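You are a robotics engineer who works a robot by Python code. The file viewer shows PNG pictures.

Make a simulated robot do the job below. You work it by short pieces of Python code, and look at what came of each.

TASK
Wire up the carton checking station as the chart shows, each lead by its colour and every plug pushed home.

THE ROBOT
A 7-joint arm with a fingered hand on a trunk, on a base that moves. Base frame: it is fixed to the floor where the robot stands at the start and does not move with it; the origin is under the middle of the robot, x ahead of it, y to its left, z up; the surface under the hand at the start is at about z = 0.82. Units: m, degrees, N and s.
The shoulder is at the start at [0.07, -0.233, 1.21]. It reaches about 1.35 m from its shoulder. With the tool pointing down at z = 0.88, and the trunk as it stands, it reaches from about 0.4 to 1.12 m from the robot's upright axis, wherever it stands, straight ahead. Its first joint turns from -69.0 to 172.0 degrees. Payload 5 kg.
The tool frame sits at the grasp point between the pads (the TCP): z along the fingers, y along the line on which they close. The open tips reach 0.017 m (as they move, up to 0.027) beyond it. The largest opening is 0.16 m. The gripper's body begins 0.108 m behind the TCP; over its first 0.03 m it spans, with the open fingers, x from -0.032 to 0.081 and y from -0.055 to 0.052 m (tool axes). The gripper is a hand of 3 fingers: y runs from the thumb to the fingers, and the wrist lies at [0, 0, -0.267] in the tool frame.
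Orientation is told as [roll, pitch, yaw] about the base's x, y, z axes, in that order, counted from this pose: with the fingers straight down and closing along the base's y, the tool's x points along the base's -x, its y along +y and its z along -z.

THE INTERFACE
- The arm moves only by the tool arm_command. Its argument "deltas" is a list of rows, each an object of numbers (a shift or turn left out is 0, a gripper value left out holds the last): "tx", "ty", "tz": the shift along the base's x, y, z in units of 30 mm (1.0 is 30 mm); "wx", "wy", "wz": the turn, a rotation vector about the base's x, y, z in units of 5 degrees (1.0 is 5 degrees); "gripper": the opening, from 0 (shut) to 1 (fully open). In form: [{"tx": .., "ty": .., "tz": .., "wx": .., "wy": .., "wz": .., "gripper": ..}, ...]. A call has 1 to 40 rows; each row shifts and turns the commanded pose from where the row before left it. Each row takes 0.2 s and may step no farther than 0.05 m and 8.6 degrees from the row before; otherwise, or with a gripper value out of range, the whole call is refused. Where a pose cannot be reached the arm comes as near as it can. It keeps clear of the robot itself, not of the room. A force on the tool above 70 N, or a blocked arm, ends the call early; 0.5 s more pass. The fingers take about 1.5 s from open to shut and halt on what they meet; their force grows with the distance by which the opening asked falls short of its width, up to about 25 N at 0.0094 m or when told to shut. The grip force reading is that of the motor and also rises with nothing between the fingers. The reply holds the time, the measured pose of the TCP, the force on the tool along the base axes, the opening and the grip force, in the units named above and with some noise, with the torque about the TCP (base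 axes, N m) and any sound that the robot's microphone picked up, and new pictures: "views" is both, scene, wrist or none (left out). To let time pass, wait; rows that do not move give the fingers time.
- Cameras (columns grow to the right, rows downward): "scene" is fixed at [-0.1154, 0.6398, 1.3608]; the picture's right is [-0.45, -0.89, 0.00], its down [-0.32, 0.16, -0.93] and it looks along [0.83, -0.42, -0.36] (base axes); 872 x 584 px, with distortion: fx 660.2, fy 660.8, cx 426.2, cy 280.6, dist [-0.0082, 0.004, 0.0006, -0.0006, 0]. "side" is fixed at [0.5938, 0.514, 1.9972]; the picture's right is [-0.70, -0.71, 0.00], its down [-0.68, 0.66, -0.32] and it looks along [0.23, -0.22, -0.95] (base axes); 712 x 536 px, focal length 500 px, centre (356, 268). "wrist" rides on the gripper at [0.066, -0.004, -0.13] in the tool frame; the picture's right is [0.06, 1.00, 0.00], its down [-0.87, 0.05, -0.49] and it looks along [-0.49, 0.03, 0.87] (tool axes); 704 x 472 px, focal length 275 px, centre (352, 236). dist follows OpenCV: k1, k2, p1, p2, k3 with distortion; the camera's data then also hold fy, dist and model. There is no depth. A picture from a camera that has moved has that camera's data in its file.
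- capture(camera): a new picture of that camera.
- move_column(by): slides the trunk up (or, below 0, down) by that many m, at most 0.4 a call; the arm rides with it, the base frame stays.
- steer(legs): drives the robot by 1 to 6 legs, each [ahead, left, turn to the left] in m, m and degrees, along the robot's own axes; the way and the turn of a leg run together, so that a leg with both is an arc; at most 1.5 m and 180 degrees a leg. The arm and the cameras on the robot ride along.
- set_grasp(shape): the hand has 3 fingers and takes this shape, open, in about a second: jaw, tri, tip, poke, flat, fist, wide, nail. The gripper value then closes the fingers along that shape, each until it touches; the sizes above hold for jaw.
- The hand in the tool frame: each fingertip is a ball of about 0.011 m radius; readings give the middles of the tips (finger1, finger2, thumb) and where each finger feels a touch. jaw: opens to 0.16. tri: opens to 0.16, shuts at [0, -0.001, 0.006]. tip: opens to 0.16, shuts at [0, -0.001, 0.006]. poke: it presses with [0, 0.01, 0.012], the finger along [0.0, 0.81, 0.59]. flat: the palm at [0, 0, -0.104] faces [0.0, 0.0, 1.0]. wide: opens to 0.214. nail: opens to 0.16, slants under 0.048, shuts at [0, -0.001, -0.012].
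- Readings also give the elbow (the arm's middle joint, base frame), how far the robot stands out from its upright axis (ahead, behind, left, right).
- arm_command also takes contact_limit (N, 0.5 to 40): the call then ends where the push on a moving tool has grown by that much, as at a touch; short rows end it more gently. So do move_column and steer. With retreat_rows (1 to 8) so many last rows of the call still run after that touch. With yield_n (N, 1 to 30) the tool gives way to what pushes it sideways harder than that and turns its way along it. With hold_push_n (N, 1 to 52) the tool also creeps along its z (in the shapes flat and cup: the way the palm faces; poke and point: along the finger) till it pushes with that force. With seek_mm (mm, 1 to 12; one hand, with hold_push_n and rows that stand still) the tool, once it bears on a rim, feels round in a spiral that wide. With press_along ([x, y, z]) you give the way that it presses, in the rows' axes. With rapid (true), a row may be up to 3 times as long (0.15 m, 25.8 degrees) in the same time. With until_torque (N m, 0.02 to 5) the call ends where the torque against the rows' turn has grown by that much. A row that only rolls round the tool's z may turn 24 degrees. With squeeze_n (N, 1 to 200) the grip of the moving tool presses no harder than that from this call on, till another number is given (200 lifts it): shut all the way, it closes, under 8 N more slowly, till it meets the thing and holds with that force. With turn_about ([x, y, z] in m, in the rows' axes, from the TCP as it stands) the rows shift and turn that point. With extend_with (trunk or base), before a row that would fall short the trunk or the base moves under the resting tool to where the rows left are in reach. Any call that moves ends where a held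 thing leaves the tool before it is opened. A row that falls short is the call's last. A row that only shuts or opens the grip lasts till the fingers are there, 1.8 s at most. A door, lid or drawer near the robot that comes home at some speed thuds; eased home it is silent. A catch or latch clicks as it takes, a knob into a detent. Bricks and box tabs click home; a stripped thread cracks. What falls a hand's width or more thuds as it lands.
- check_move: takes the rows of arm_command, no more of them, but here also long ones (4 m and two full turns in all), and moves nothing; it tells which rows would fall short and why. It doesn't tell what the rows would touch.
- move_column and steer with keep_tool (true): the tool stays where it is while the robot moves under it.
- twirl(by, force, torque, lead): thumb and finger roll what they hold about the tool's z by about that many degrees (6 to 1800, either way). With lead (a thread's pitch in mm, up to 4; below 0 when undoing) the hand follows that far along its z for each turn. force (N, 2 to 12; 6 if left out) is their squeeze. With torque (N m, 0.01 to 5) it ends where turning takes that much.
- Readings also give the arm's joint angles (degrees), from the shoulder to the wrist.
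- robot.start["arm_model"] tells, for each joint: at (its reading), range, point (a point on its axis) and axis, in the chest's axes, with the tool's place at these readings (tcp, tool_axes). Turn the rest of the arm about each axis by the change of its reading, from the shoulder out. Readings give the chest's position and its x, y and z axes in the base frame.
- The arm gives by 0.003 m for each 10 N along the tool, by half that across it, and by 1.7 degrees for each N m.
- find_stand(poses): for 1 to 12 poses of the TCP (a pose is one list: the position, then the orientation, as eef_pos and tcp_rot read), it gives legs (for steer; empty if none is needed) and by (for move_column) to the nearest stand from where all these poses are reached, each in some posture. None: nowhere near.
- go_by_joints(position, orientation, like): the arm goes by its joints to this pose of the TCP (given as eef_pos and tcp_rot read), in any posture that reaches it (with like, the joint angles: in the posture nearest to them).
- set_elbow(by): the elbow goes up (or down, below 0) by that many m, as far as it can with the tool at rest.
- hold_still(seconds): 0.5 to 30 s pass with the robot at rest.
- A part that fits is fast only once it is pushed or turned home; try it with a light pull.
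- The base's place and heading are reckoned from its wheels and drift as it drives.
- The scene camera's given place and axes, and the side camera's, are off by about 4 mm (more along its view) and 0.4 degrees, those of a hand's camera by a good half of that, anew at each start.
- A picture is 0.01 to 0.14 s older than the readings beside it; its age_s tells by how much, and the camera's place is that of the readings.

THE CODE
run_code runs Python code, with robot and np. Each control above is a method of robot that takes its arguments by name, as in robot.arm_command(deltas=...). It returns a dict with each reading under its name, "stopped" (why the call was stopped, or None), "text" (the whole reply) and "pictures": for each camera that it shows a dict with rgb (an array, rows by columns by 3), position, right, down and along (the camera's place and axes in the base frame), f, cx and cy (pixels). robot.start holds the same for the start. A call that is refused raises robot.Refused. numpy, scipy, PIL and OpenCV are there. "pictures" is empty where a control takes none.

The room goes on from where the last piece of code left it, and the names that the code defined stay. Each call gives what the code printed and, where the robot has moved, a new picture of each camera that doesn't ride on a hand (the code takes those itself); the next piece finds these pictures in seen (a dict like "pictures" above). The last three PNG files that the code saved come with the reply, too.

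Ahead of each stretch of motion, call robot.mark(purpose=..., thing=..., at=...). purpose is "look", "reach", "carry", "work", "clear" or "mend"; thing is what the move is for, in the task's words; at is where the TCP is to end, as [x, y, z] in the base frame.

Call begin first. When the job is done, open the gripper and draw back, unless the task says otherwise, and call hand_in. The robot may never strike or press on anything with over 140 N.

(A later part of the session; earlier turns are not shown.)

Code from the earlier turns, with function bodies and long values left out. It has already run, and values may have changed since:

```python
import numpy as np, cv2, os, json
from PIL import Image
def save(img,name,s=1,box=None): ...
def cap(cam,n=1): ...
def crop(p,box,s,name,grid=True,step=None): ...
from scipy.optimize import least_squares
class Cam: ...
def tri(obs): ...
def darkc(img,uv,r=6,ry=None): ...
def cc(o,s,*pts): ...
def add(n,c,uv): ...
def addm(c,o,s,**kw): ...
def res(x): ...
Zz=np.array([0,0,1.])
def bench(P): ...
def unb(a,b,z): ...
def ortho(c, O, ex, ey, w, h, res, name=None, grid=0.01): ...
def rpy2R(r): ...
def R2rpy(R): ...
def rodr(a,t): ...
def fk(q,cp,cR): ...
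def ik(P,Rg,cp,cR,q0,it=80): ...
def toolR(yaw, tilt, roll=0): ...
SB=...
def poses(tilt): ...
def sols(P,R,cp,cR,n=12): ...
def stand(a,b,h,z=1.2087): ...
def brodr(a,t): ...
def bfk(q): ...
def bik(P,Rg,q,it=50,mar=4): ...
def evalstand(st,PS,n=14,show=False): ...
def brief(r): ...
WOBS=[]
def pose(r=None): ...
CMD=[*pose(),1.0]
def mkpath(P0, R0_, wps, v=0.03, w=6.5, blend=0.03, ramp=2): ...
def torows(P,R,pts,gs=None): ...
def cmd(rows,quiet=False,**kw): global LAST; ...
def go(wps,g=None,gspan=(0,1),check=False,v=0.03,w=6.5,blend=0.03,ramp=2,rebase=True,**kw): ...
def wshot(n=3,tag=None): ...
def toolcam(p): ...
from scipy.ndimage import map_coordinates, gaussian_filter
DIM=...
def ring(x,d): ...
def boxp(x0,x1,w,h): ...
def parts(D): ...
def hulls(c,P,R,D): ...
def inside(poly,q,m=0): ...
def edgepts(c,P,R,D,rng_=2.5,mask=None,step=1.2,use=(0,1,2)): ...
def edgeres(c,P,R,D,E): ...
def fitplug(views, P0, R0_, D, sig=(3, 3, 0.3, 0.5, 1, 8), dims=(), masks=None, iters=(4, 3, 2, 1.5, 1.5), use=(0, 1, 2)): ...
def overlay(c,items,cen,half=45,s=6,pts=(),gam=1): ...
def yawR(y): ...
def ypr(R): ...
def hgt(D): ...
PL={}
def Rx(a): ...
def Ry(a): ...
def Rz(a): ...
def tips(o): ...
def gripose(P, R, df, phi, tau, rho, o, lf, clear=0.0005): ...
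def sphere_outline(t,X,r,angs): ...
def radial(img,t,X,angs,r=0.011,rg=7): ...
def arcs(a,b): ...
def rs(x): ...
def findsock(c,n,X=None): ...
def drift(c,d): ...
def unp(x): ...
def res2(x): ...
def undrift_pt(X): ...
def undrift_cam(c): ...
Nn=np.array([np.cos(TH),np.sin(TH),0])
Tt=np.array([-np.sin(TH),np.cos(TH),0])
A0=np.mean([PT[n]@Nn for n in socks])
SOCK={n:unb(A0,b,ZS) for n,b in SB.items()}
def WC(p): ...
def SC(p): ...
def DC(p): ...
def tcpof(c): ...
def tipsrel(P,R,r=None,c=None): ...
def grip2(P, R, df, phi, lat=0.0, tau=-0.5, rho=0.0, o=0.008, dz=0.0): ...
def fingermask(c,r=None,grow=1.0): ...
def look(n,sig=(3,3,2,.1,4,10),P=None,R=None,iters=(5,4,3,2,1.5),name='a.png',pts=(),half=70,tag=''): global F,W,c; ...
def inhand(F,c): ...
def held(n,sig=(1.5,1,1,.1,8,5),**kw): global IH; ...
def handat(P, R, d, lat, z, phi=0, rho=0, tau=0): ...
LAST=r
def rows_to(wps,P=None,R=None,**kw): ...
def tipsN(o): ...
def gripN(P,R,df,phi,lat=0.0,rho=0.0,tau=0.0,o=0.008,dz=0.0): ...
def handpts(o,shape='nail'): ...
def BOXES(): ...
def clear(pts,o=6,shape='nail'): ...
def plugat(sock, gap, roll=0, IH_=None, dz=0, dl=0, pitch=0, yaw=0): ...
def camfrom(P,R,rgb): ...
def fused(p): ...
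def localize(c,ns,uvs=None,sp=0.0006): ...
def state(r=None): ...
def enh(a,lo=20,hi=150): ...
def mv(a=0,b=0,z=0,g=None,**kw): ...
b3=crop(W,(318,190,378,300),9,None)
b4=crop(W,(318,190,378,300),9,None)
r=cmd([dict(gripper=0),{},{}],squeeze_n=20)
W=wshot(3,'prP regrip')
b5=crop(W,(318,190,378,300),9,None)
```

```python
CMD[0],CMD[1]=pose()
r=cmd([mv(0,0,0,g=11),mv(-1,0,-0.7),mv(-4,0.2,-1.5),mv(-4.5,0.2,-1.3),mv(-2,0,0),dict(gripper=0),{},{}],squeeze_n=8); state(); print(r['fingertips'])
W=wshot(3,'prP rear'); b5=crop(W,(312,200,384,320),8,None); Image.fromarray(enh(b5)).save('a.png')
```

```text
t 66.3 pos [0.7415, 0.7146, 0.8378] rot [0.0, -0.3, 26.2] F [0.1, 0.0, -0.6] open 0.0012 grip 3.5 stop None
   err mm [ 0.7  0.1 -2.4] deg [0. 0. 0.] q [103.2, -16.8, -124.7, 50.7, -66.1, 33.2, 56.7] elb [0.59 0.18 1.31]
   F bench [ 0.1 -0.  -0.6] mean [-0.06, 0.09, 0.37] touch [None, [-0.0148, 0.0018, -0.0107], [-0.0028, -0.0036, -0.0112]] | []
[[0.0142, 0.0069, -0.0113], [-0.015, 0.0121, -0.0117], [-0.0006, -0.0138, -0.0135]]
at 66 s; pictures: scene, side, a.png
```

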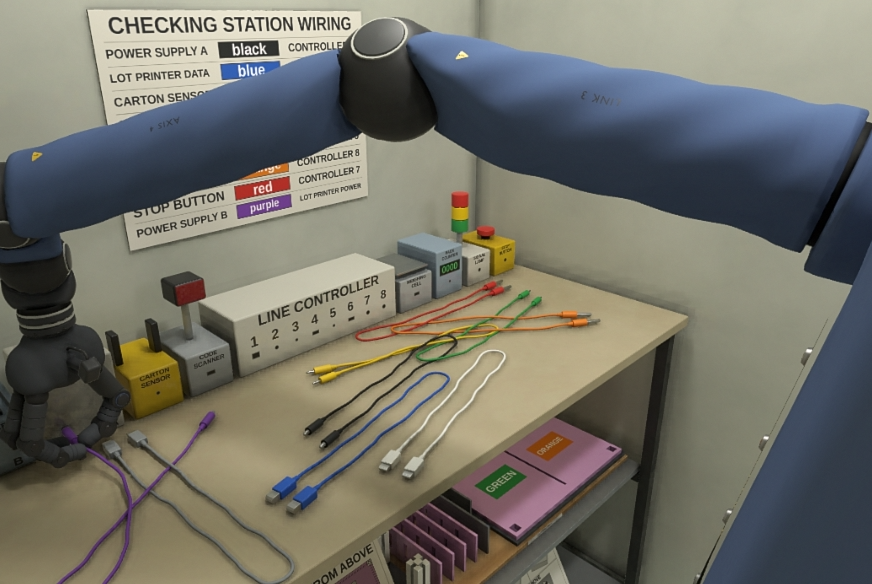

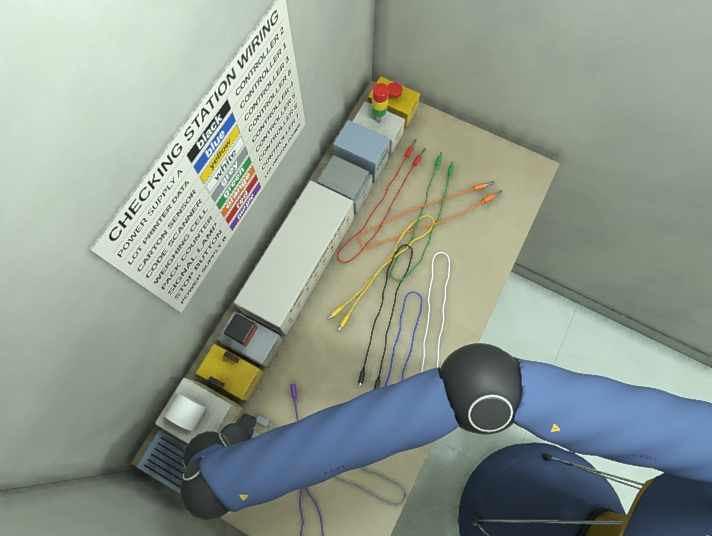

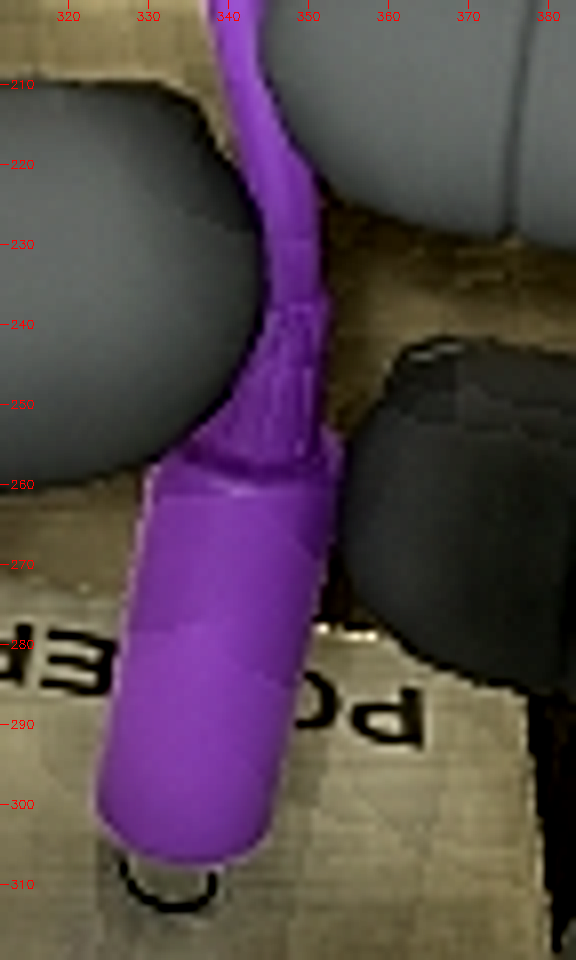

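```python
P0h=pose()[0]; CMD[0],CMD[1]=pose()
r=cmd([mv(1.2)]*9+[{},{}],contact_limit=20); state(); print(r['text']); print('moved',bench(pose()[0]-P0h)*1000)
W=wshot(3,'prP home'); b6=crop(W,(312,200,384,320),8,None); Image.fromarray(enh(np.hstack([b5,b6]))).save('a.png')
```

```text
t 68.9 pos [0.7441, 0.7167, 0.8376] rot [0.2, -0.4, 26.2] F [-4.7, -2.0, 0.1] open 0.0001 grip 7.9 stop stopped in row 10: the force on the tool changed by as much as was asked; the commanded pose now lies on the row's line, as far along as the tool got
   err mm [-7.7  1.2 -0.2] deg [ 0.2 -0.   0. ] q [102.8, -17.4, -125.0, 49.3, -66.2, 33.6, 56.1] elb [0.59 0.18 1.3 ]
   F bench [-5.1 -0.5  0.1] mean None touch [None, [-0.0142, 0.0041, -0.0124], [-0.0046, -0.0047, -0.0116]] | []
t: 68.9
eef_pos: [0.7441, 0.7167, 0.8376]
tcp_rot: [0.2, -0.4, 26.2]
wrist_force: [-4.7, -2.0, 0.1]
ft_torque: [0.02, -0.06, 0.0]
opening: 0.0001
finger_force: 7.9
shape: nail
fingertips: [[0.0151, 0.0061, -0.0118], [-0.015, 0.0121, -0.0117], [-0.0002, -0.0123, -0.0142]]
touch: [-, [-0.0142, 0.0041, -0.0124], [-0.0046, -0.0047, -0.0116]]
joint angles: [102.8, -17.4, -125.0, 49.3, -66.2, 33.6, 56.1]
elbow: [0.5095, 0.3555, 1.3033]
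joints allow a turn about the tool's z of: [130.0, -250.0]
trunk travel left (down, up): [-0.598, 0.342]
robot x, y, heading: [-0.0779, 0.2672, 11.7]
stands out: [0.957, 0.28, 0.353, 0.32]
chest position: [-0.0711, 0.2676, 1.2079]
chest axes: [[0.9781, 0.2079, -0.005], [-0.2079, 0.9782, 0.0002], [0.0049, 0.0009, 1.0]]
stopped in row 10: the force on the tool changed by as much as was asked; the commanded pose now lies on the row's line, as far along as the tool got
moved [ 3.11767264  1.20420816 -0.2       ]
at 69 s; pictures: scene, side, a.png
```

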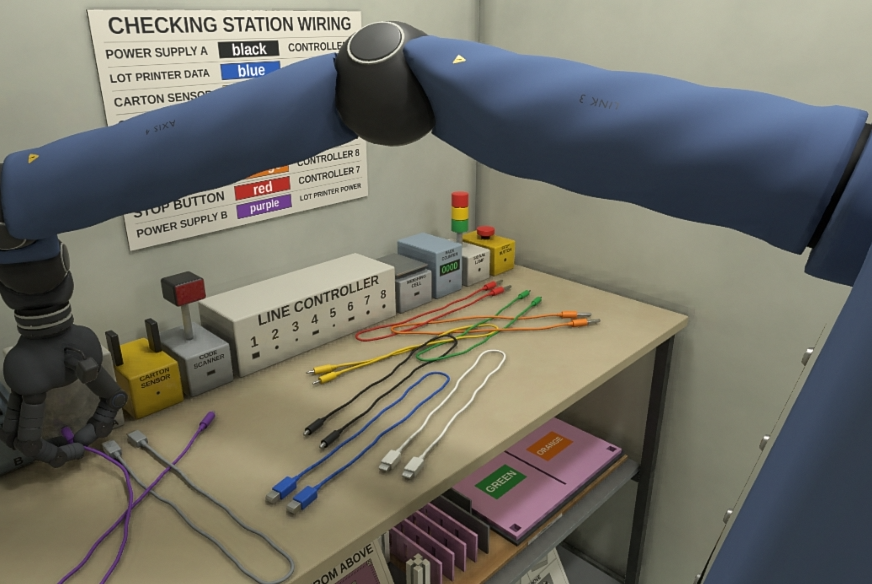

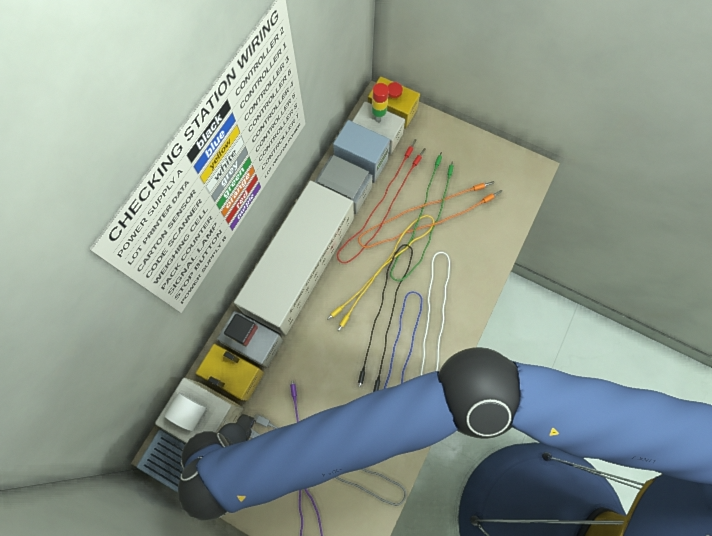

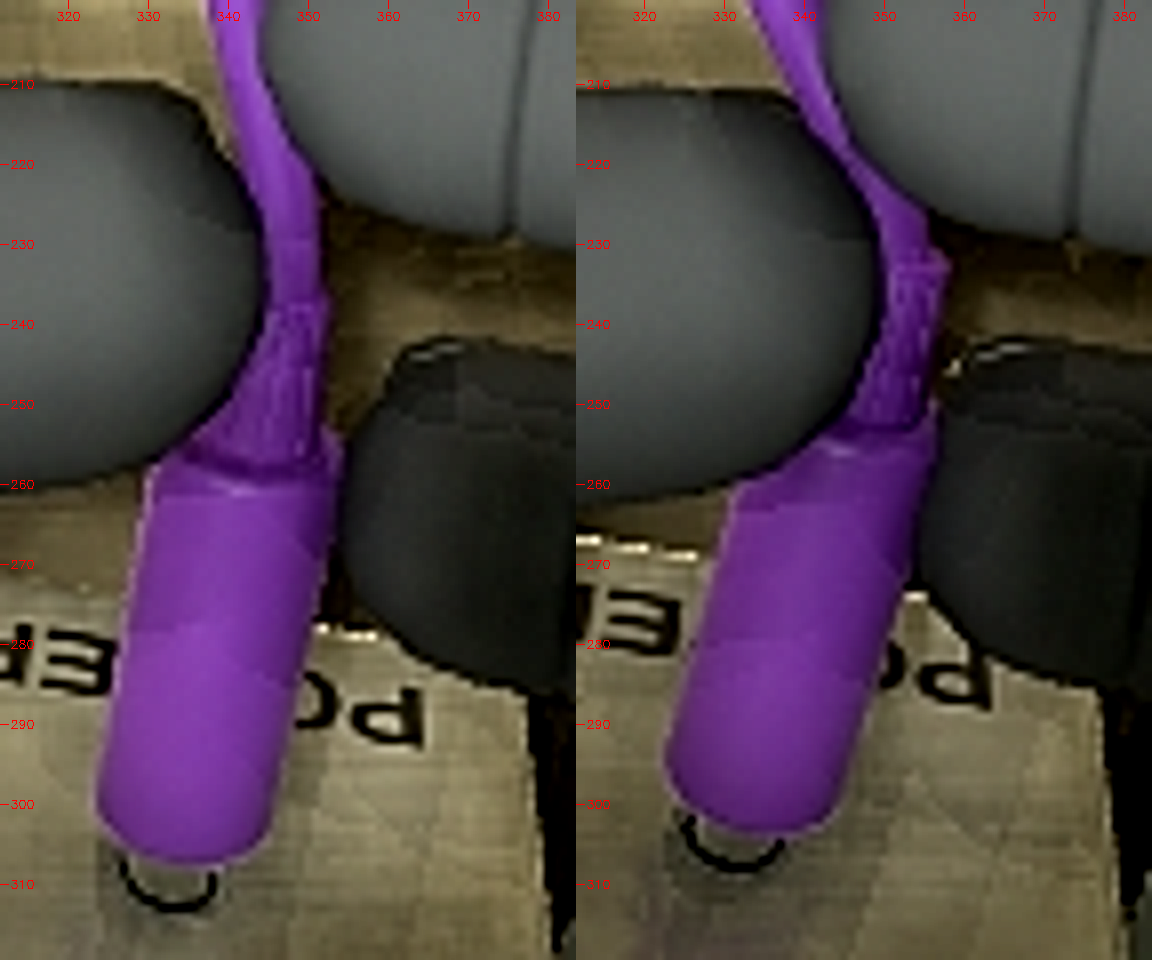

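```python
def ringfit(c,n,rad=0.00325,arc=(-25,205),rg=2.5,X=None):
    # outer edge of the hole's dark ring; returns the pixel of the hole's centre
    X=SOCK[n] if X is None else X; g=gaussian_filter(c.rgb.astype(float).mean(2),0.4); an=np.radians(np.linspace(*arc,30)); off=np.zeros(2)
    q0=c.proj(X+rad*(np.cos(an)[:,None]*Tt+np.sin(an)[:,None]*Zz)); tn=np.gradient(q0,axis=0); nn=np.c_[tn[:,1],-tn[:,0]]; nn/=np.linalg.norm(nn,axis=1)[:,None]; nn*=np.sign(((q0-c.proj(X))*nn).sum(1))[:,None]
    best=None
    for dx in np.arange(-5,5.01,.25):
        for dy in np.arange(-5,5.01,.25):
            a=q0+[dx,dy]-0.5; v=(map_coordinates(g,(a+0.8*nn).T[::-1],order=1)-map_coordinates(g,(a-0.6*nn).T[::-1],order=1)); v=np.sqrt(np.clip(v,0,None)).mean()
            if best is None or v>best[0]: best=(v,dx,dy)
    return c.proj(X)+best[1:]
def fit_in_socket(views,masks,n,sock,gap,yaw=0,pitch=0,iters=(5,4,3,2,1.5,1.5),use=(0,2)):
    D=DIM[n[:3]]; x=np.array([gap,np.radians(yaw),np.radians(pitch),0,0])
    def un(x): R=yawR(np.degrees(x[1]))@Ry(np.degrees(x[2])); return SOCK[sock]+x[3]*Tt+x[4]*Zz-R[:,0]*x[0],R
    for rg in iters:
        Es=[edgepts(c,*un(x),D,rg,m,use=use) for c,m in zip(views,masks)]
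        def f(x):
            r=np.concatenate([edgeres(c,*un(x),D,E) for c,E in zip(views,Es)]); s=0.35*rg/1.5
            return np.r_[np.sign(r)*np.sqrt(np.log1p((r/s)**2))*s/0.6,x[3:]/0.0002,x[1:3]/0.15]
        so=least_squares(f,x,x_scale=[1e-3,.02,.02,1e-3,1e-3]); x=so.x
    sd=np.sqrt(np.diag(np.linalg.inv(so.jac.T@so.jac)))
    print('gap %.1f(%.1f) mm yaw %.1f(%.1f) pitch(nose down+) %.1f(%.1f) off %.2f %.2f'%(x[0]*1e3,sd[0]*1e3,*np.degrees([x[1],sd[1],x[2],sd[2]]),x[3]*1e3,x[4]*1e3),[len(E) for E in Es])
    return un(x)
ims=[]
for p in [w for w in WOBS if w['tag'] in('prP contact','prP push','prP open','prP regrip','prP rear','prP home')]:
    k=fused(p); uv=ringfit(k,'prP'); k=localize(k,['prP','carton'],{'prP':uv})
    print(p['tag'],end=' '); Pn,Rn=fit_in_socket([k],[fingermask(k,p['r'])],'pur','prP',0.006)
    print('   tips',tipsrel(Pn,Rn,p['r'],k).tolist())
    ims.append(overlay(k,[(Pn,Rn,DIM['pur'])],Pn-Rn[:,0]*.012,45,4,pts=[SOCK['prP']],gam=.8))
Image.fromarray(np.vstack([np.hstack(ims[:4]),np.hstack(ims[-4:])])).save('a.png')
```

```text
loc shift [ 0.73 -0.15 -0.22] [0.05 0.03 0.04] {'prP': [0.0, -0.0], 'carton': [-0.4, -0.1]}
prP contact gap 8.7(1.0) mm yaw 1.6(0.6) pitch(nose down+) 4.1(4.3) off 0.11 0.03 [42]
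   tips [[-37.9, 10.0, -0.4], [-9.3, 12.8, 2.3], [-20.9, -13.9, 3.8]]
loc shift [0.42 0.22 0.23] [0.01 0.   0.  ] {'prP': [-0.0, -0.0], 'carton': [-0.1, 0.0]}
prP push gap 6.0(0.7) mm yaw 1.9(0.4) pitch(nose down+) -1.9(3.9) off 0.03 0.02 [42]
   tips [[-32.7, 10.2, 5.2], [-4.1, 13.0, 4.8], [-14.9, -13.7, 6.5]]
loc shift [ 0.59 -0.19 -0.44] [0.05 0.04 0.05] {'prP': [0.0, 0.0], 'carton': [-0.4, -0.2]}
prP open gap 6.7(0.6) mm yaw 1.3(0.4) pitch(nose down+) -2.1(3.2) off 0.06 0.08 [94]
   tips [[-42.6, 12.9, 4.7], [-12.8, 16.8, 3.8], [-23.5, -16.6, 5.3]]
loc shift [ 0.7  -0.14 -0.38] [0.09 0.05 0.02] {'prP': [0.0, -0.0], 'carton': [-0.5, 0.0]}
prP regrip gap 6.4(0.7) mm yaw 2.9(0.5) pitch(nose down+) -2.9(3.8) off 0.08 0.04 [61]
   tips [[-41.1, 8.6, 3.8], [-12.4, 14.6, 3.7], [-24.9, -14.4, 5.2]]
loc shift [ 0.8  -0.26 -0.45] [0.09 0.05 0.02] {'prP': [0.0, -0.0], 'carton': [-0.5, 0.0]}
prP regrip gap 6.4(0.7) mm yaw 2.8(0.5) pitch(nose down+) -3.2(3.9) off 0.03 0.02 [55]
   tips [[-41.1, 8.5, 3.9], [-12.4, 14.5, 3.7], [-24.5, -13.6, 4.9]]
loc shift [ 0.72 -0.29 -0.56] [0.08 0.05 0.04] {'prP': [0.0, -0.0], 'carton': [-0.5, -0.1]}
prP regrip gap 6.4(0.7) mm yaw 2.8(0.5) pitch(nose down+) -3.2(3.9) off 0.02 0.02 [57]
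   tips [[-41.2, 8.5, 3.8], [-12.5, 14.5, 3.5], [-24.6, -13.6, 4.8]]
loc shift [-0.4  -0.36 -0.42] [-0.01  0.01 -0.  ] {'prP': [0.0, 0.0], 'carton': [0.0, -0.1]}
prP rear gap 6.6(0.7) mm yaw 1.8(0.4) pitch(nose down+) -2.3(3.4) off 0.04 -0.02 [76]
   tips [[-53.7, 6.8, -1.0], [-25.3, 15.3, -1.6], [-36.5, -12.1, 0.6]]
loc shift [ 0.08 -0.18 -0.58] [0.02 0.03 0.05] {'prP': [0.0, 0.0], 'carton': [-0.3, -0.2]}
prP home gap 5.8(0.9) mm yaw -2.5(0.8) pitch(nose down+) -1.1(4.8) off 0.06 -0.01 [59]
   tips [[-51.7, 2.8, -2.1], [-23.3, 14.4, -2.5], [-33.2, -12.4, -0.0]]
at 69 s; pictures: a.png
```

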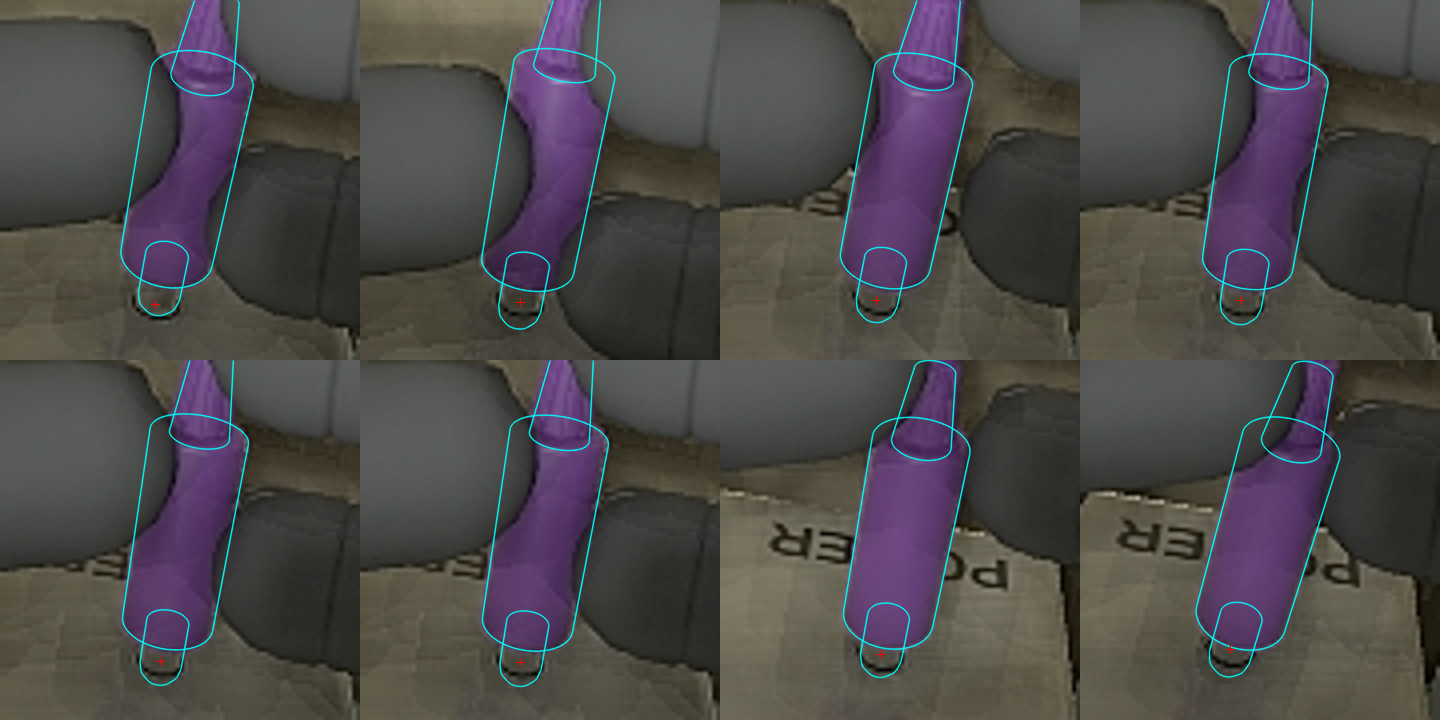

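```python
def insock(n,sock,others,gap,tag,name='a.png',show=True,ring=True,**kw):
    global W,k,Pn,Rn
    W=wshot(3,tag); k=fused(W)
    k=localize(k,([sock] if ring else [])+others,{sock:ringfit(k,sock,rad=DIM[n[:3]]['pw']/2+0.0005)} if ring else None)
    Pn,Rn=fit_in_socket([k],[fingermask(k)],n,sock,gap,**kw); print('   tips',tipsrel(Pn,Rn,LAST,k).tolist())
    if show: Image.fromarray(np.hstack([enh(overlay(k,[],Pn-Rn[:,0]*.012,48,6)),overlay(k,[(Pn,Rn,DIM[n[:3]])],Pn-Rn[:,0]*.012,48,6,pts=[SOCK[sock]],gam=.8)])).save(name)
P0h=pose()[0]; CMD[0],CMD[1]=pose()
r=cmd([mv(0,-0.7,0.2),mv(0,-0.7,0.2),mv(0,-0.6,0),{},{},{}],hold_push_n=15,press_along=list(Nn)); state(); print(r['text']); print('moved',bench(pose()[0]-P0h)*1000)
insock('pur','prP',['carton'],0.004,'prP wiggle')
```

```text
t 70.2 pos [0.7455, 0.7144, 0.8375] rot [0.0, -0.4, 26.3] F [-14.0, -4.7, -0.1] open 0.0001 grip 8.6 stop None
   err mm [ 0.6 -0.6 -0.5] deg [-0.2 -0.1  0.1] q [102.7, -17.5, -125.3, 48.9, -66.3, 33.8, 55.6] elb [0.59 0.18 1.3 ]
   F bench [-14.8  -0.2  -0.1] mean [-13.37, -4.22, 0.23] touch [None, [-0.0144, 0.0038, -0.0112], [-0.0061, -0.0055, -0.0126]] | []
t: 70.2
eef_pos: [0.7455, 0.7144, 0.8375]
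tcp_rot: [0.0, -0.4, 26.3]
wrist_force: [-14.0, -4.7, -0.1]
mean force: [-13.37, -4.22, 0.23]
ft_torque: [0.04, -0.21, -0.01]
opening: 0.0001
finger_force: 8.6
shape: nail
fingertips: [[0.0151, 0.0061, -0.0118], [-0.0152, 0.0129, -0.0118], [-0.0002, -0.0123, -0.0142]]
touch: [-, [-0.0144, 0.0038, -0.0112], [-0.0061, -0.0055, -0.0126]]
joint angles: [102.7, -17.5, -125.3, 48.9, -66.3, 33.8, 55.6]
elbow: [0.5065, 0.356, 1.3034]
joints allow a turn about the tool's z of: [130.0, -250.0]
trunk travel left (down, up): [-0.598, 0.342]
robot x, y, heading: [-0.0781, 0.2672, 11.7]
stands out: [0.958, 0.28, 0.352, 0.32]
chest position: [-0.0717, 0.2656, 1.2088]
chest axes: [[0.9781, 0.208, -0.0042], [-0.208, 0.9781, 0.0001], [0.0041, 0.0008, 1.0]]
moved [ 0.62949923 -2.61796309 -0.1       ]
loc shift [ 0.2   0.13 -0.41] [0.04 0.03 0.04] {'prP': [0.0, 0.0], 'carton': [-0.3, -0.1]}
gap 5.7(0.9) mm yaw -1.8(0.7) pitch(nose down+) -1.3(4.9) off 0.02 -0.03 [60]
   tips [[-50.6, 2.5, -1.8], [-22.0, 14.6, -2.3], [-32.3, -12.8, 0.2]]
at 70 s; pictures: scene, side, a.png
```

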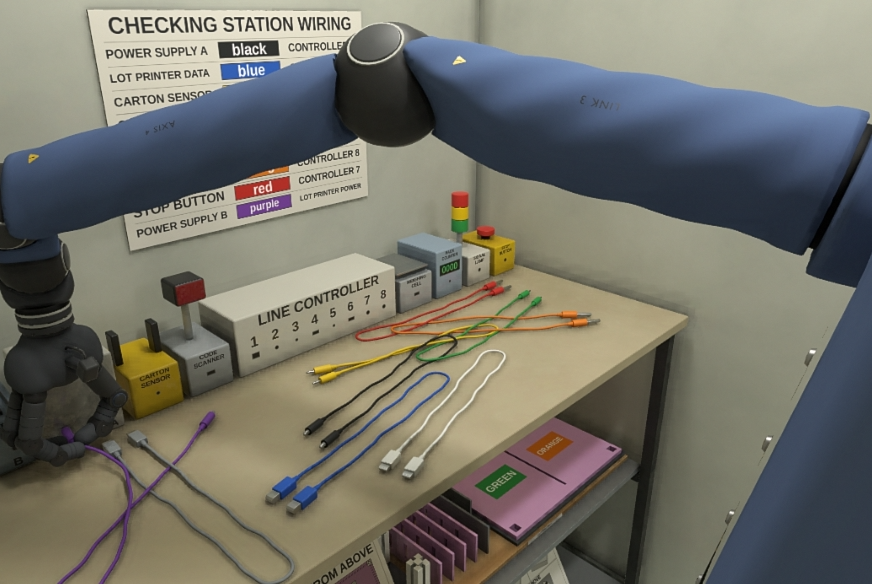

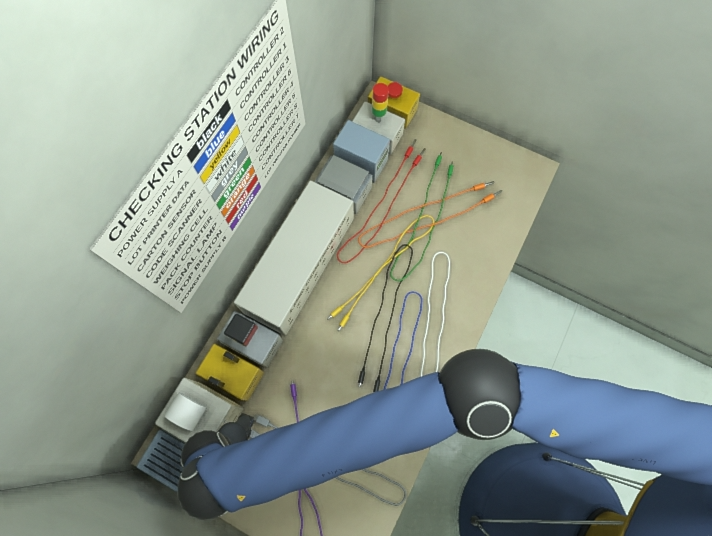

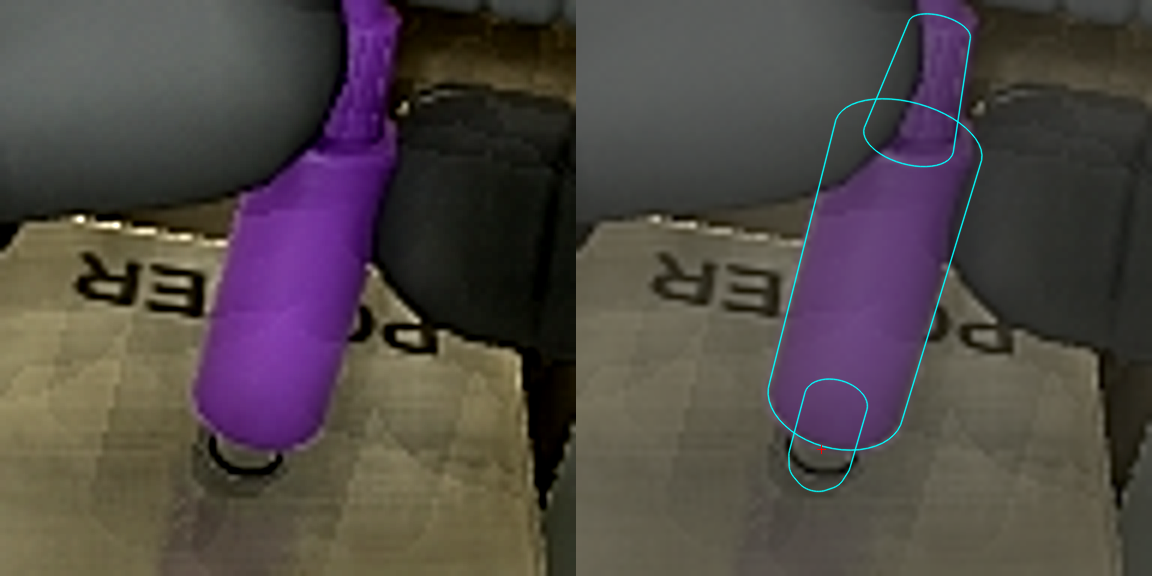

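```python
def load(sock,k_=None):
    r=LAST; Fv=np.array(r.get('mean force') or r['wrist_force'],float); Fi=np.array(r['wrist_force'],float); P=tcpof(k_)[0] if k_ is not None else pose()[0]
    M=np.array(r['ft_torque'])-np.cross(SOCK[sock]-P,Fi); print('   load F',bench(Fv).round(1),'M about socket',bench(M).round(3))
load('prP',k)
P0h=pose()[0]; CMD[0],CMD[1]=pose()
r=cmd([mv(0,-0.3,0.2),mv(0,-0.3,0.2),{},{},{},{}],hold_push_n=27,press_along=list(Nn),squeeze_n=14); state(); print(r['text']); print('moved',bench(pose()[0]-P0h)*1000)
insock('pur','prP',['carton'],0.004,'prP 27N'); load('prP',k)
```

```text
load F [-14.    0.1   0.2] M about socket [-0.029  0.003  0.006]
t 71.6 pos [0.7466, 0.717, 0.8362] rot [0.1, -0.5, 26.3] F [-25.1, -8.3, 1.1] open 0.0001 grip 14.0 stop None
   err mm [ 1.8  2.7 -1.7] deg [ 0.1 -0.   0. ] q [102.5, -17.7, -125.5, 48.2, -66.3, 34.0, 55.3] elb [0.59 0.18 1.3 ]
   F bench [-26.4  -0.2   1.1] mean [-24.19, -8.26, 0.7] touch [None, [-0.0142, 0.0053, -0.0109], [-0.0065, -0.0061, -0.0117]] | []
t: 71.6
eef_pos: [0.7466, 0.717, 0.8362]
tcp_rot: [0.1, -0.5, 26.3]
wrist_force: [-25.1, -8.3, 1.1]
mean force: [-24.19, -8.26, 0.7]
ft_torque: [0.14, -0.32, -0.03]
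opening: 0.0001
finger_force: 14.0
shape: nail
fingertips: [[0.0153, 0.005, -0.0117], [-0.0149, 0.0125, -0.012], [0.0003, -0.0106, -0.0136]]
touch: [-, [-0.0142, 0.0053, -0.0109], [-0.0065, -0.0061, -0.0117]]
joint angles: [102.5, -17.7, -125.5, 48.2, -66.3, 34.0, 55.3]
elbow: [0.5057, 0.3543, 1.2971]
joints allow a turn about the tool's z of: [130.0, -250.0]
trunk travel left (down, up): [-0.598, 0.342]
robot x, y, heading: [-0.0781, 0.2672, 11.7]
stands out: [0.959, 0.28, 0.352, 0.32]
chest position: [-0.0731, 0.2657, 1.2076]
chest axes: [[0.9781, 0.208, -0.0032], [-0.208, 0.9781, 0.0004], [0.0032, 0.0003, 1.0]]
moved [ 1.84246285  2.13900225 -1.3       ]
loc shift [ 0.79 -0.66  0.06] [0.01 0.01 0.03] {'prP': [0.0, -0.0], 'carton': [-0.2, -0.3]}
gap 6.2(1.0) mm yaw -1.8(0.7) pitch(nose down+) 1.7(5.2) off -0.01 -0.01 [49]
   tips [[-48.6, 1.5, -5.7], [-20.3, 14.3, -4.2], [-31.2, -11.2, -3.1]]
   load F [-25.6  -0.5   0.7] M about socket [ 0.032  0.107 -0.008]
at 72 s; pictures: scene, side, a.png
```

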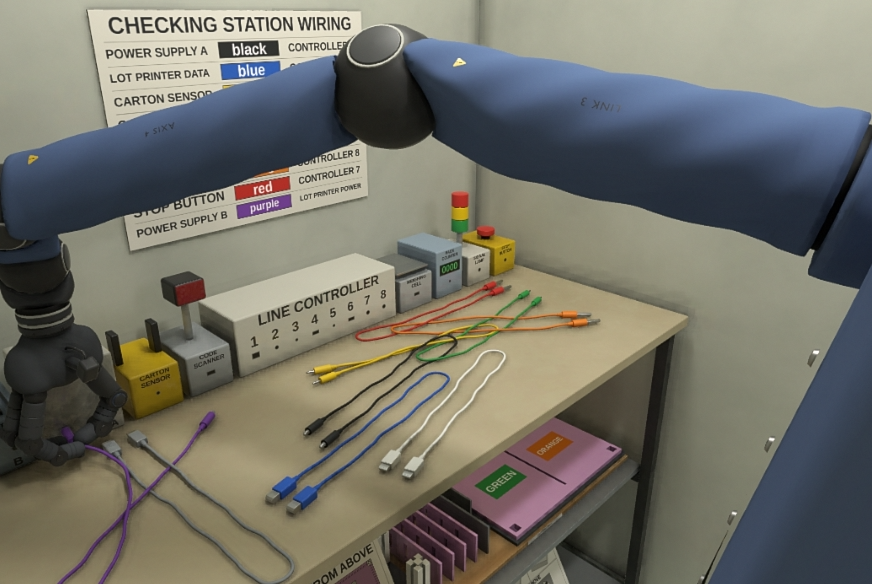

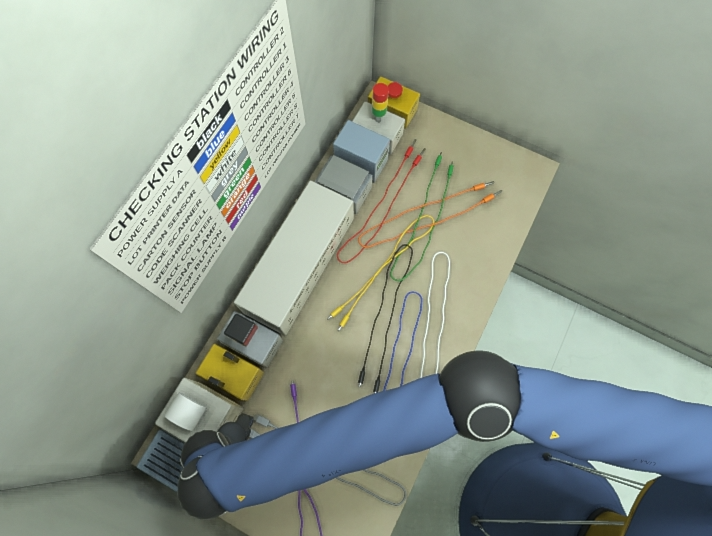

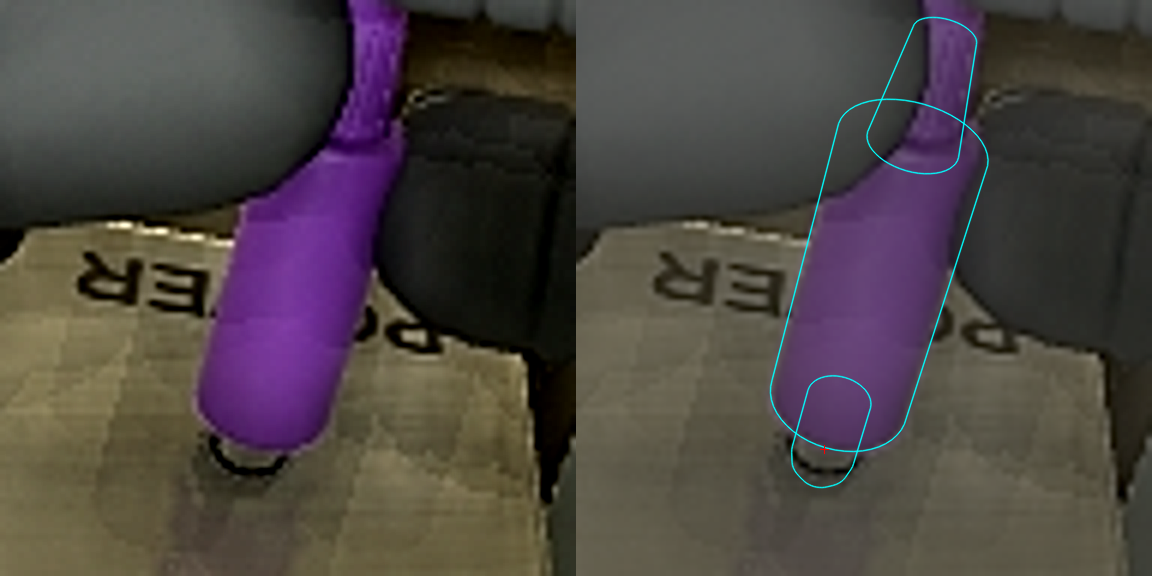

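```python
P0h=pose()[0]; CMD[0],CMD[1]=pose()
r=cmd([mv(0,-0.3,0.7),mv(0,-0.3,0.7),mv(0,0,0.7),mv(0,0,0.7),mv(0,0,0.7),{},{},{}],hold_push_n=12,press_along=list(Nn),squeeze_n=10); state(); print(r['text']); print('moved',bench(pose()[0]-P0h)*1000)
insock('pur','prP',['carton'],0.004,'prP raise'); load('prP',k)
```

```text
t 73.4 pos [0.7463, 0.7137, 0.8409] rot [0.1, -0.3, 26.5] F [-9.0, -2.1, -1.2] open 0.0001 grip 9.9 stop None
   err mm [-1.3 -2.5  1.2] deg [-0.1  0.2  0.2] q [102.9, -17.5, -125.3, 48.5, -66.6, 34.2, 55.2] elb [0.59 0.18 1.31]
   F bench [-9.2  0.8 -1.2] mean [-9.37, -2.28, -0.69] touch [None, [-0.0138, 0.0052, -0.0101], [-0.0052, -0.0038, -0.0118]] | []
t: 73.4
eef_pos: [0.7463, 0.7137, 0.8409]
tcp_rot: [0.1, -0.3, 26.5]
wrist_force: [-9.0, -2.1, -1.2]
mean force: [-9.37, -2.28, -0.69]
ft_torque: [0.05, -0.07, 0.0]
opening: 0.0001
finger_force: 9.9
shape: nail
fingertips: [[0.0153, 0.005, -0.0117], [-0.0155, 0.013, -0.011], [-0.0001, -0.0123, -0.0133]]
touch: [-, [-0.0138, 0.0052, -0.0101], [-0.0052, -0.0038, -0.0118]]
joint angles: [102.9, -17.5, -125.3, 48.5, -66.6, 34.2, 55.2]
elbow: [0.5063, 0.3548, 1.3051]
joints allow a turn about the tool's z of: [130.0, -250.0]
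trunk travel left (down, up): [-0.598, 0.342]
robot x, y, heading: [-0.078, 0.2672, 11.7]
stands out: [0.961, 0.28, 0.352, 0.32]
chest position: [-0.0708, 0.2663, 1.2081]
chest axes: [[0.9781, 0.208, -0.0048], [-0.208, 0.9781, 0.0], [0.0047, 0.001, 1.0]]
moved [-1.29487924 -3.05012914  4.7       ]
loc shift [-1.16  1.31  0.14] [-0.3  -0.09  0.23] {'prP': [-0.0, 0.0], 'carton': [0.5, -1.4]}
gap 5.4(1.0) mm yaw -5.7(1.3) pitch(nose down+) 0.4(5.3) off 0.33 0.06 [56]
   tips [[-51.1, -3.0, -0.3], [-23.3, 12.5, -0.6], [-31.9, -15.9, 1.6]]
   load F [-9.6  0.7 -0.7] M about socket [ 0.034 -0.025 -0.028]
at 74 s; pictures: scene, side, a.png
```

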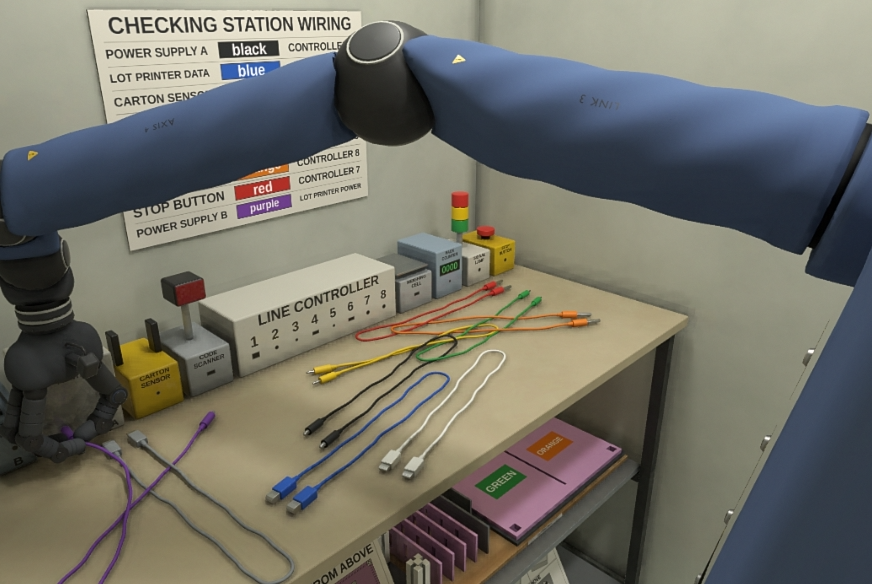

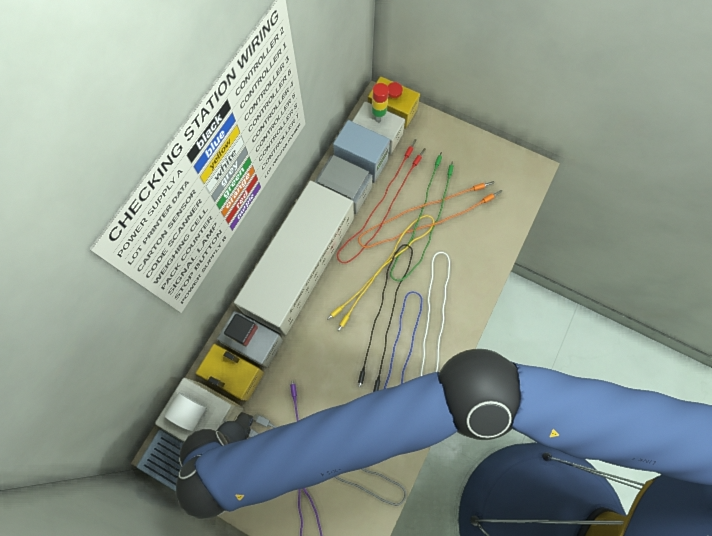

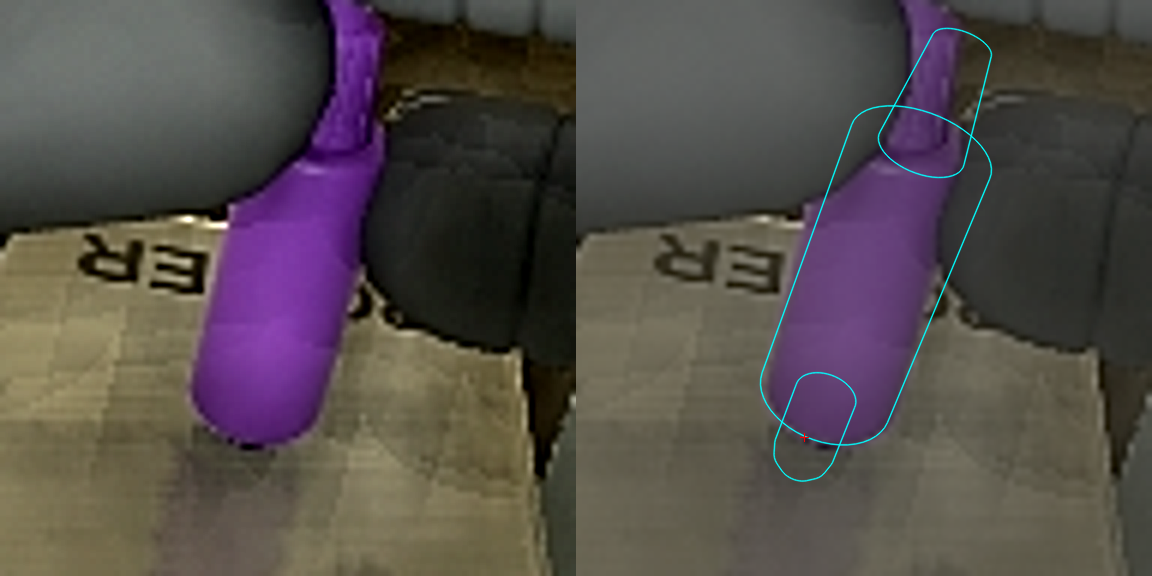

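```python
P0h=pose()[0]; CMD[0],CMD[1]=pose()
r=cmd([{},{},{},{},{},{}],hold_push_n=16,press_along=list(Nn)); state(); print(r['text']); print('moved',bench(pose()[0]-P0h)*1000)
insock('pur','prP',['carton'],0.001,'prP home2',ring=False); load('prP',k)
```

```text
t 76.2 pos [0.7509, 0.7161, 0.8403] rot [0.2, -0.2, 26.4] F [-16.6, -5.1, 0.5] open 0.0001 grip 10.0 stop None
   err mm [ 5.1  0.9 -0.6] deg [ 0.   0.1 -0.1] q [102.6, -18.0, -125.8, 47.3, -66.7, 34.9, 54.6] elb [0.59 0.19 1.3 ]
   F bench [-17.4   0.2   0.5] mean [-10.81, -3.11, -0.07] touch [None, [-0.0143, 0.0046, -0.0106], [-0.006, -0.0053, -0.0115]] | ['heard: snap']
t: 76.2
eef_pos: [0.7509, 0.7161, 0.8403]
tcp_rot: [0.2, -0.2, 26.4]
wrist_force: [-16.6, -5.1, 0.5]
mean force: [-10.81, -3.11, -0.07]
ft_torque: [0.03, -0.16, 0.04]
opening: 0.0001
finger_force: 10.0
shape: nail
fingertips: [[0.0153, 0.005, -0.0117], [-0.0155, 0.013, -0.011], [-0.0001, -0.0123, -0.0133]]
touch: [-, [-0.0143, 0.0046, -0.0106], [-0.006, -0.0053, -0.0115]]
joint angles: [102.6, -18.0, -125.8, 47.3, -66.7, 34.9, 54.6]
elbow: [0.5019, 0.3567, 1.3004]
joints allow a turn about the tool's z of: [130.0, -250.0]
trunk travel left (down, up): [-0.598, 0.342]
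robot x, y, heading: [-0.0781, 0.2672, 11.7]
stands out: [0.964, 0.28, 0.353, 0.32]
chest position: [-0.0721, 0.2666, 1.2078]
chest axes: [[0.9781, 0.208, -0.0041], [-0.208, 0.9781, 0.0002], [0.004, 0.0007, 1.0]]
heard: snap
moved [ 5.11359237  0.87816458 -0.6       ]
loc shift [ 0.1   0.1  -0.01] [0.   0.   0.02] {'carton': [-0.0, -0.0]}
gap 0.8(0.6) mm yaw -0.7(0.7) pitch(nose down+) 2.1(5.8) off 0.26 0.01 [55]
   tips [[-50.7, 1.3, -1.3], [-21.5, 14.2, -0.8], [-32.7, -13.3, 1.0]]
   load F [-11.2   0.3  -0.1] M about socket [-0.018  0.048  0.025]
at 76 s; pictures: scene, side, a.png
```

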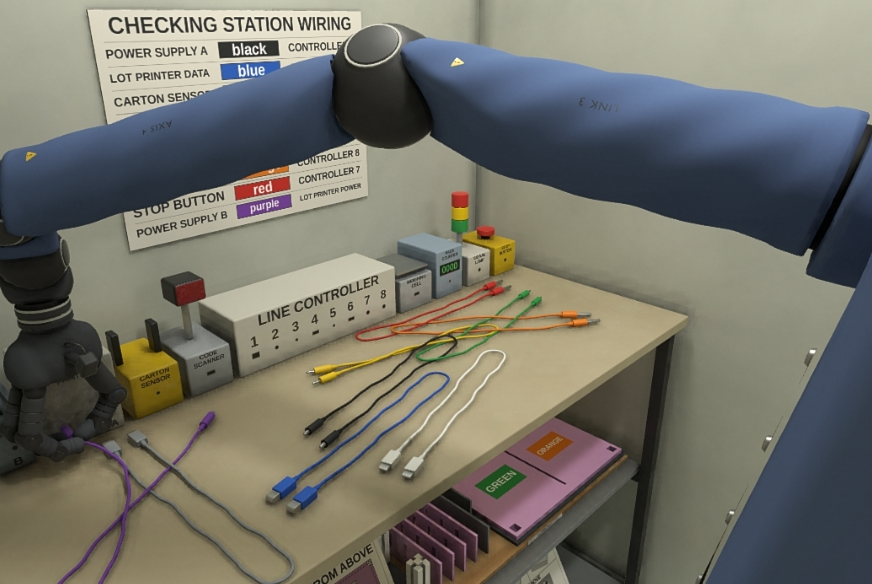

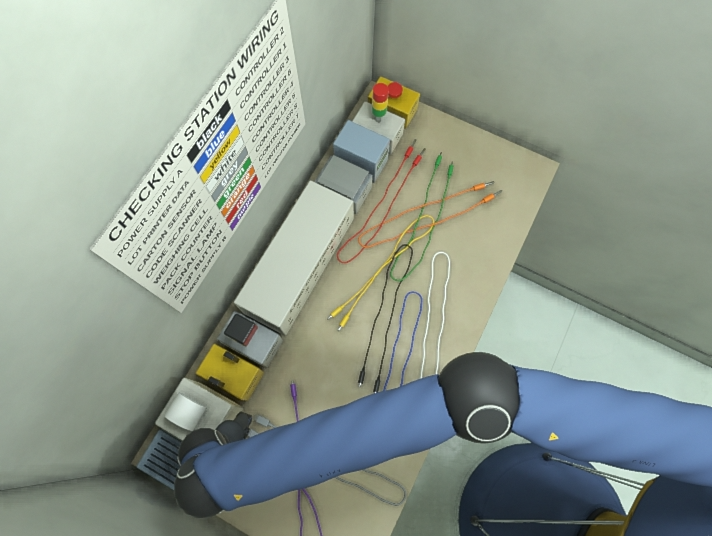

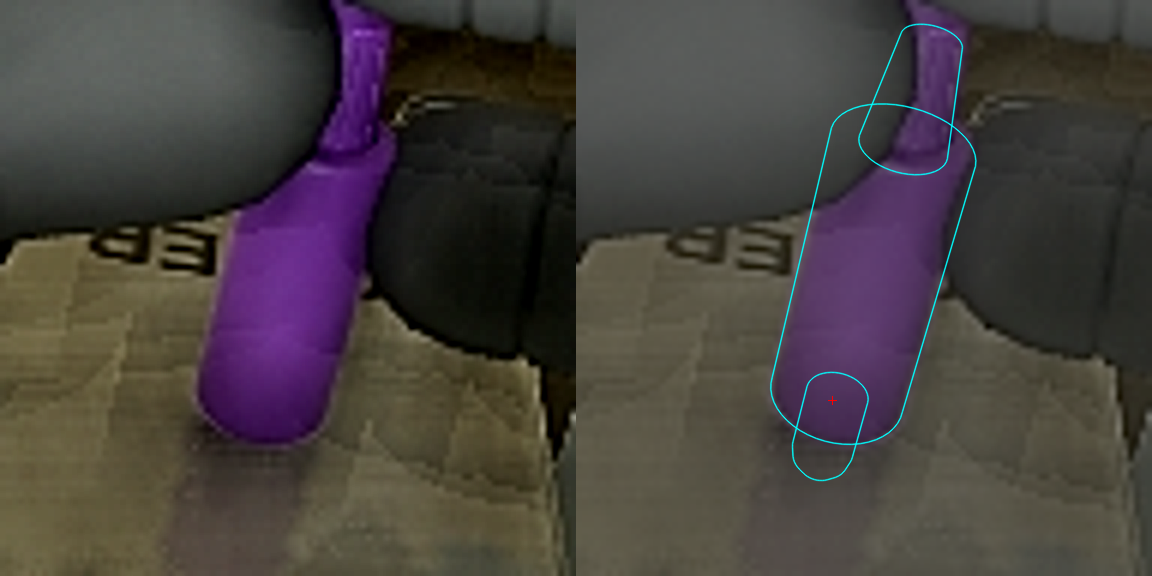

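```python
ZS=0.8515; SOCK={n:unb(A0,b,ZS) for n,b in SB.items()}
ZN=0.8182
CMD[0],CMD[1]=pose()
r=cmd([mv(-2.5),mv(-2),mv(-1.5),{},{}],squeeze_n=5); state()
insock('pur','prP',['carton'],0.001,'prP pull',ring=False,show=False); load('prP',k)
robot.mark(purpose='clear',thing='purple plug in LOT PRINTER POWER',at=list(pose()[0]+[0,0,0.04]-0.01*Nn))
S=cap('scene',3); D_=cap('side',3)
F=fitplug([SC(S),DC(D_)],*PL['purA'],DIM['pur'],sig=(4,4,.2,.1,.1,10)); print(bench(F['P']),ypr(F['R']),F['n'],F['med']); PL['purA']=(F['P'],F['R'])
Image.fromarray(np.hstack([overlay(v,[(F['P'],F['R'],F['D'])],F['P'],35,6) for v in(SC(S),DC(D_))])).save('a.png')
Pg,Rg=gripN(*PL['purA'],0.0115,7.5,dz=0.018)
P,R=pose(); wps=[(P+[0,0,0.035]-0.012*Nn,R),(Pg+[0,0,0.03]-0.01*Nn,Rg),(Pg,Rg)]
print(clear(mkpath(P,R,wps),o=22))
```

```text
t 77.2 pos [0.7489, 0.7139, 0.8404] rot [0.2, -0.2, 26.4] F [-0.6, 1.2, -0.9] open 0.0001 grip 2.9 stop None
   err mm [ 3.4 -1.5  0.1] deg [0. 0. 0.] q [102.9, -17.4, -125.1, 48.5, -66.8, 34.2, 55.1] elb [0.59 0.18 1.31]
   F bench [-0.2  1.3 -0.9] mean [-0.39, 1.43, -0.43] touch [None, [-0.0144, 0.0047, -0.0096], [-0.0031, -0.0032, -0.0109]] | []
loc shift [ 0.43  0.47 -0.07] [0.   0.01 0.08] {'carton': [-0.0, -0.0]}
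gap 0.7(0.5) mm yaw 1.2(0.6) pitch(nose down+) 2.1(5.2) off 0.13 -0.02 [60]
   tips [[-52.5, 2.1, -0.6], [-23.0, 14.1, -0.1], [-35.5, -12.7, 1.4]]
   load F [ 0.1  1.5 -0.4] M about socket [ 0.021 -0.044  0.   ]
[0.89692916 0.27900307 0.82685912] [-5.19652416e+01 -2.29286543e-03 -7.56832664e-06] [41, 34] 0.14131268894911195
{'pr': (14.6, 'th.2.00'), 'carton': (15.0, 'f2.2.00'), 'ps': (19.6, 'f2.0.50')}
at 77 s; pictures: scene, side, a.png
```

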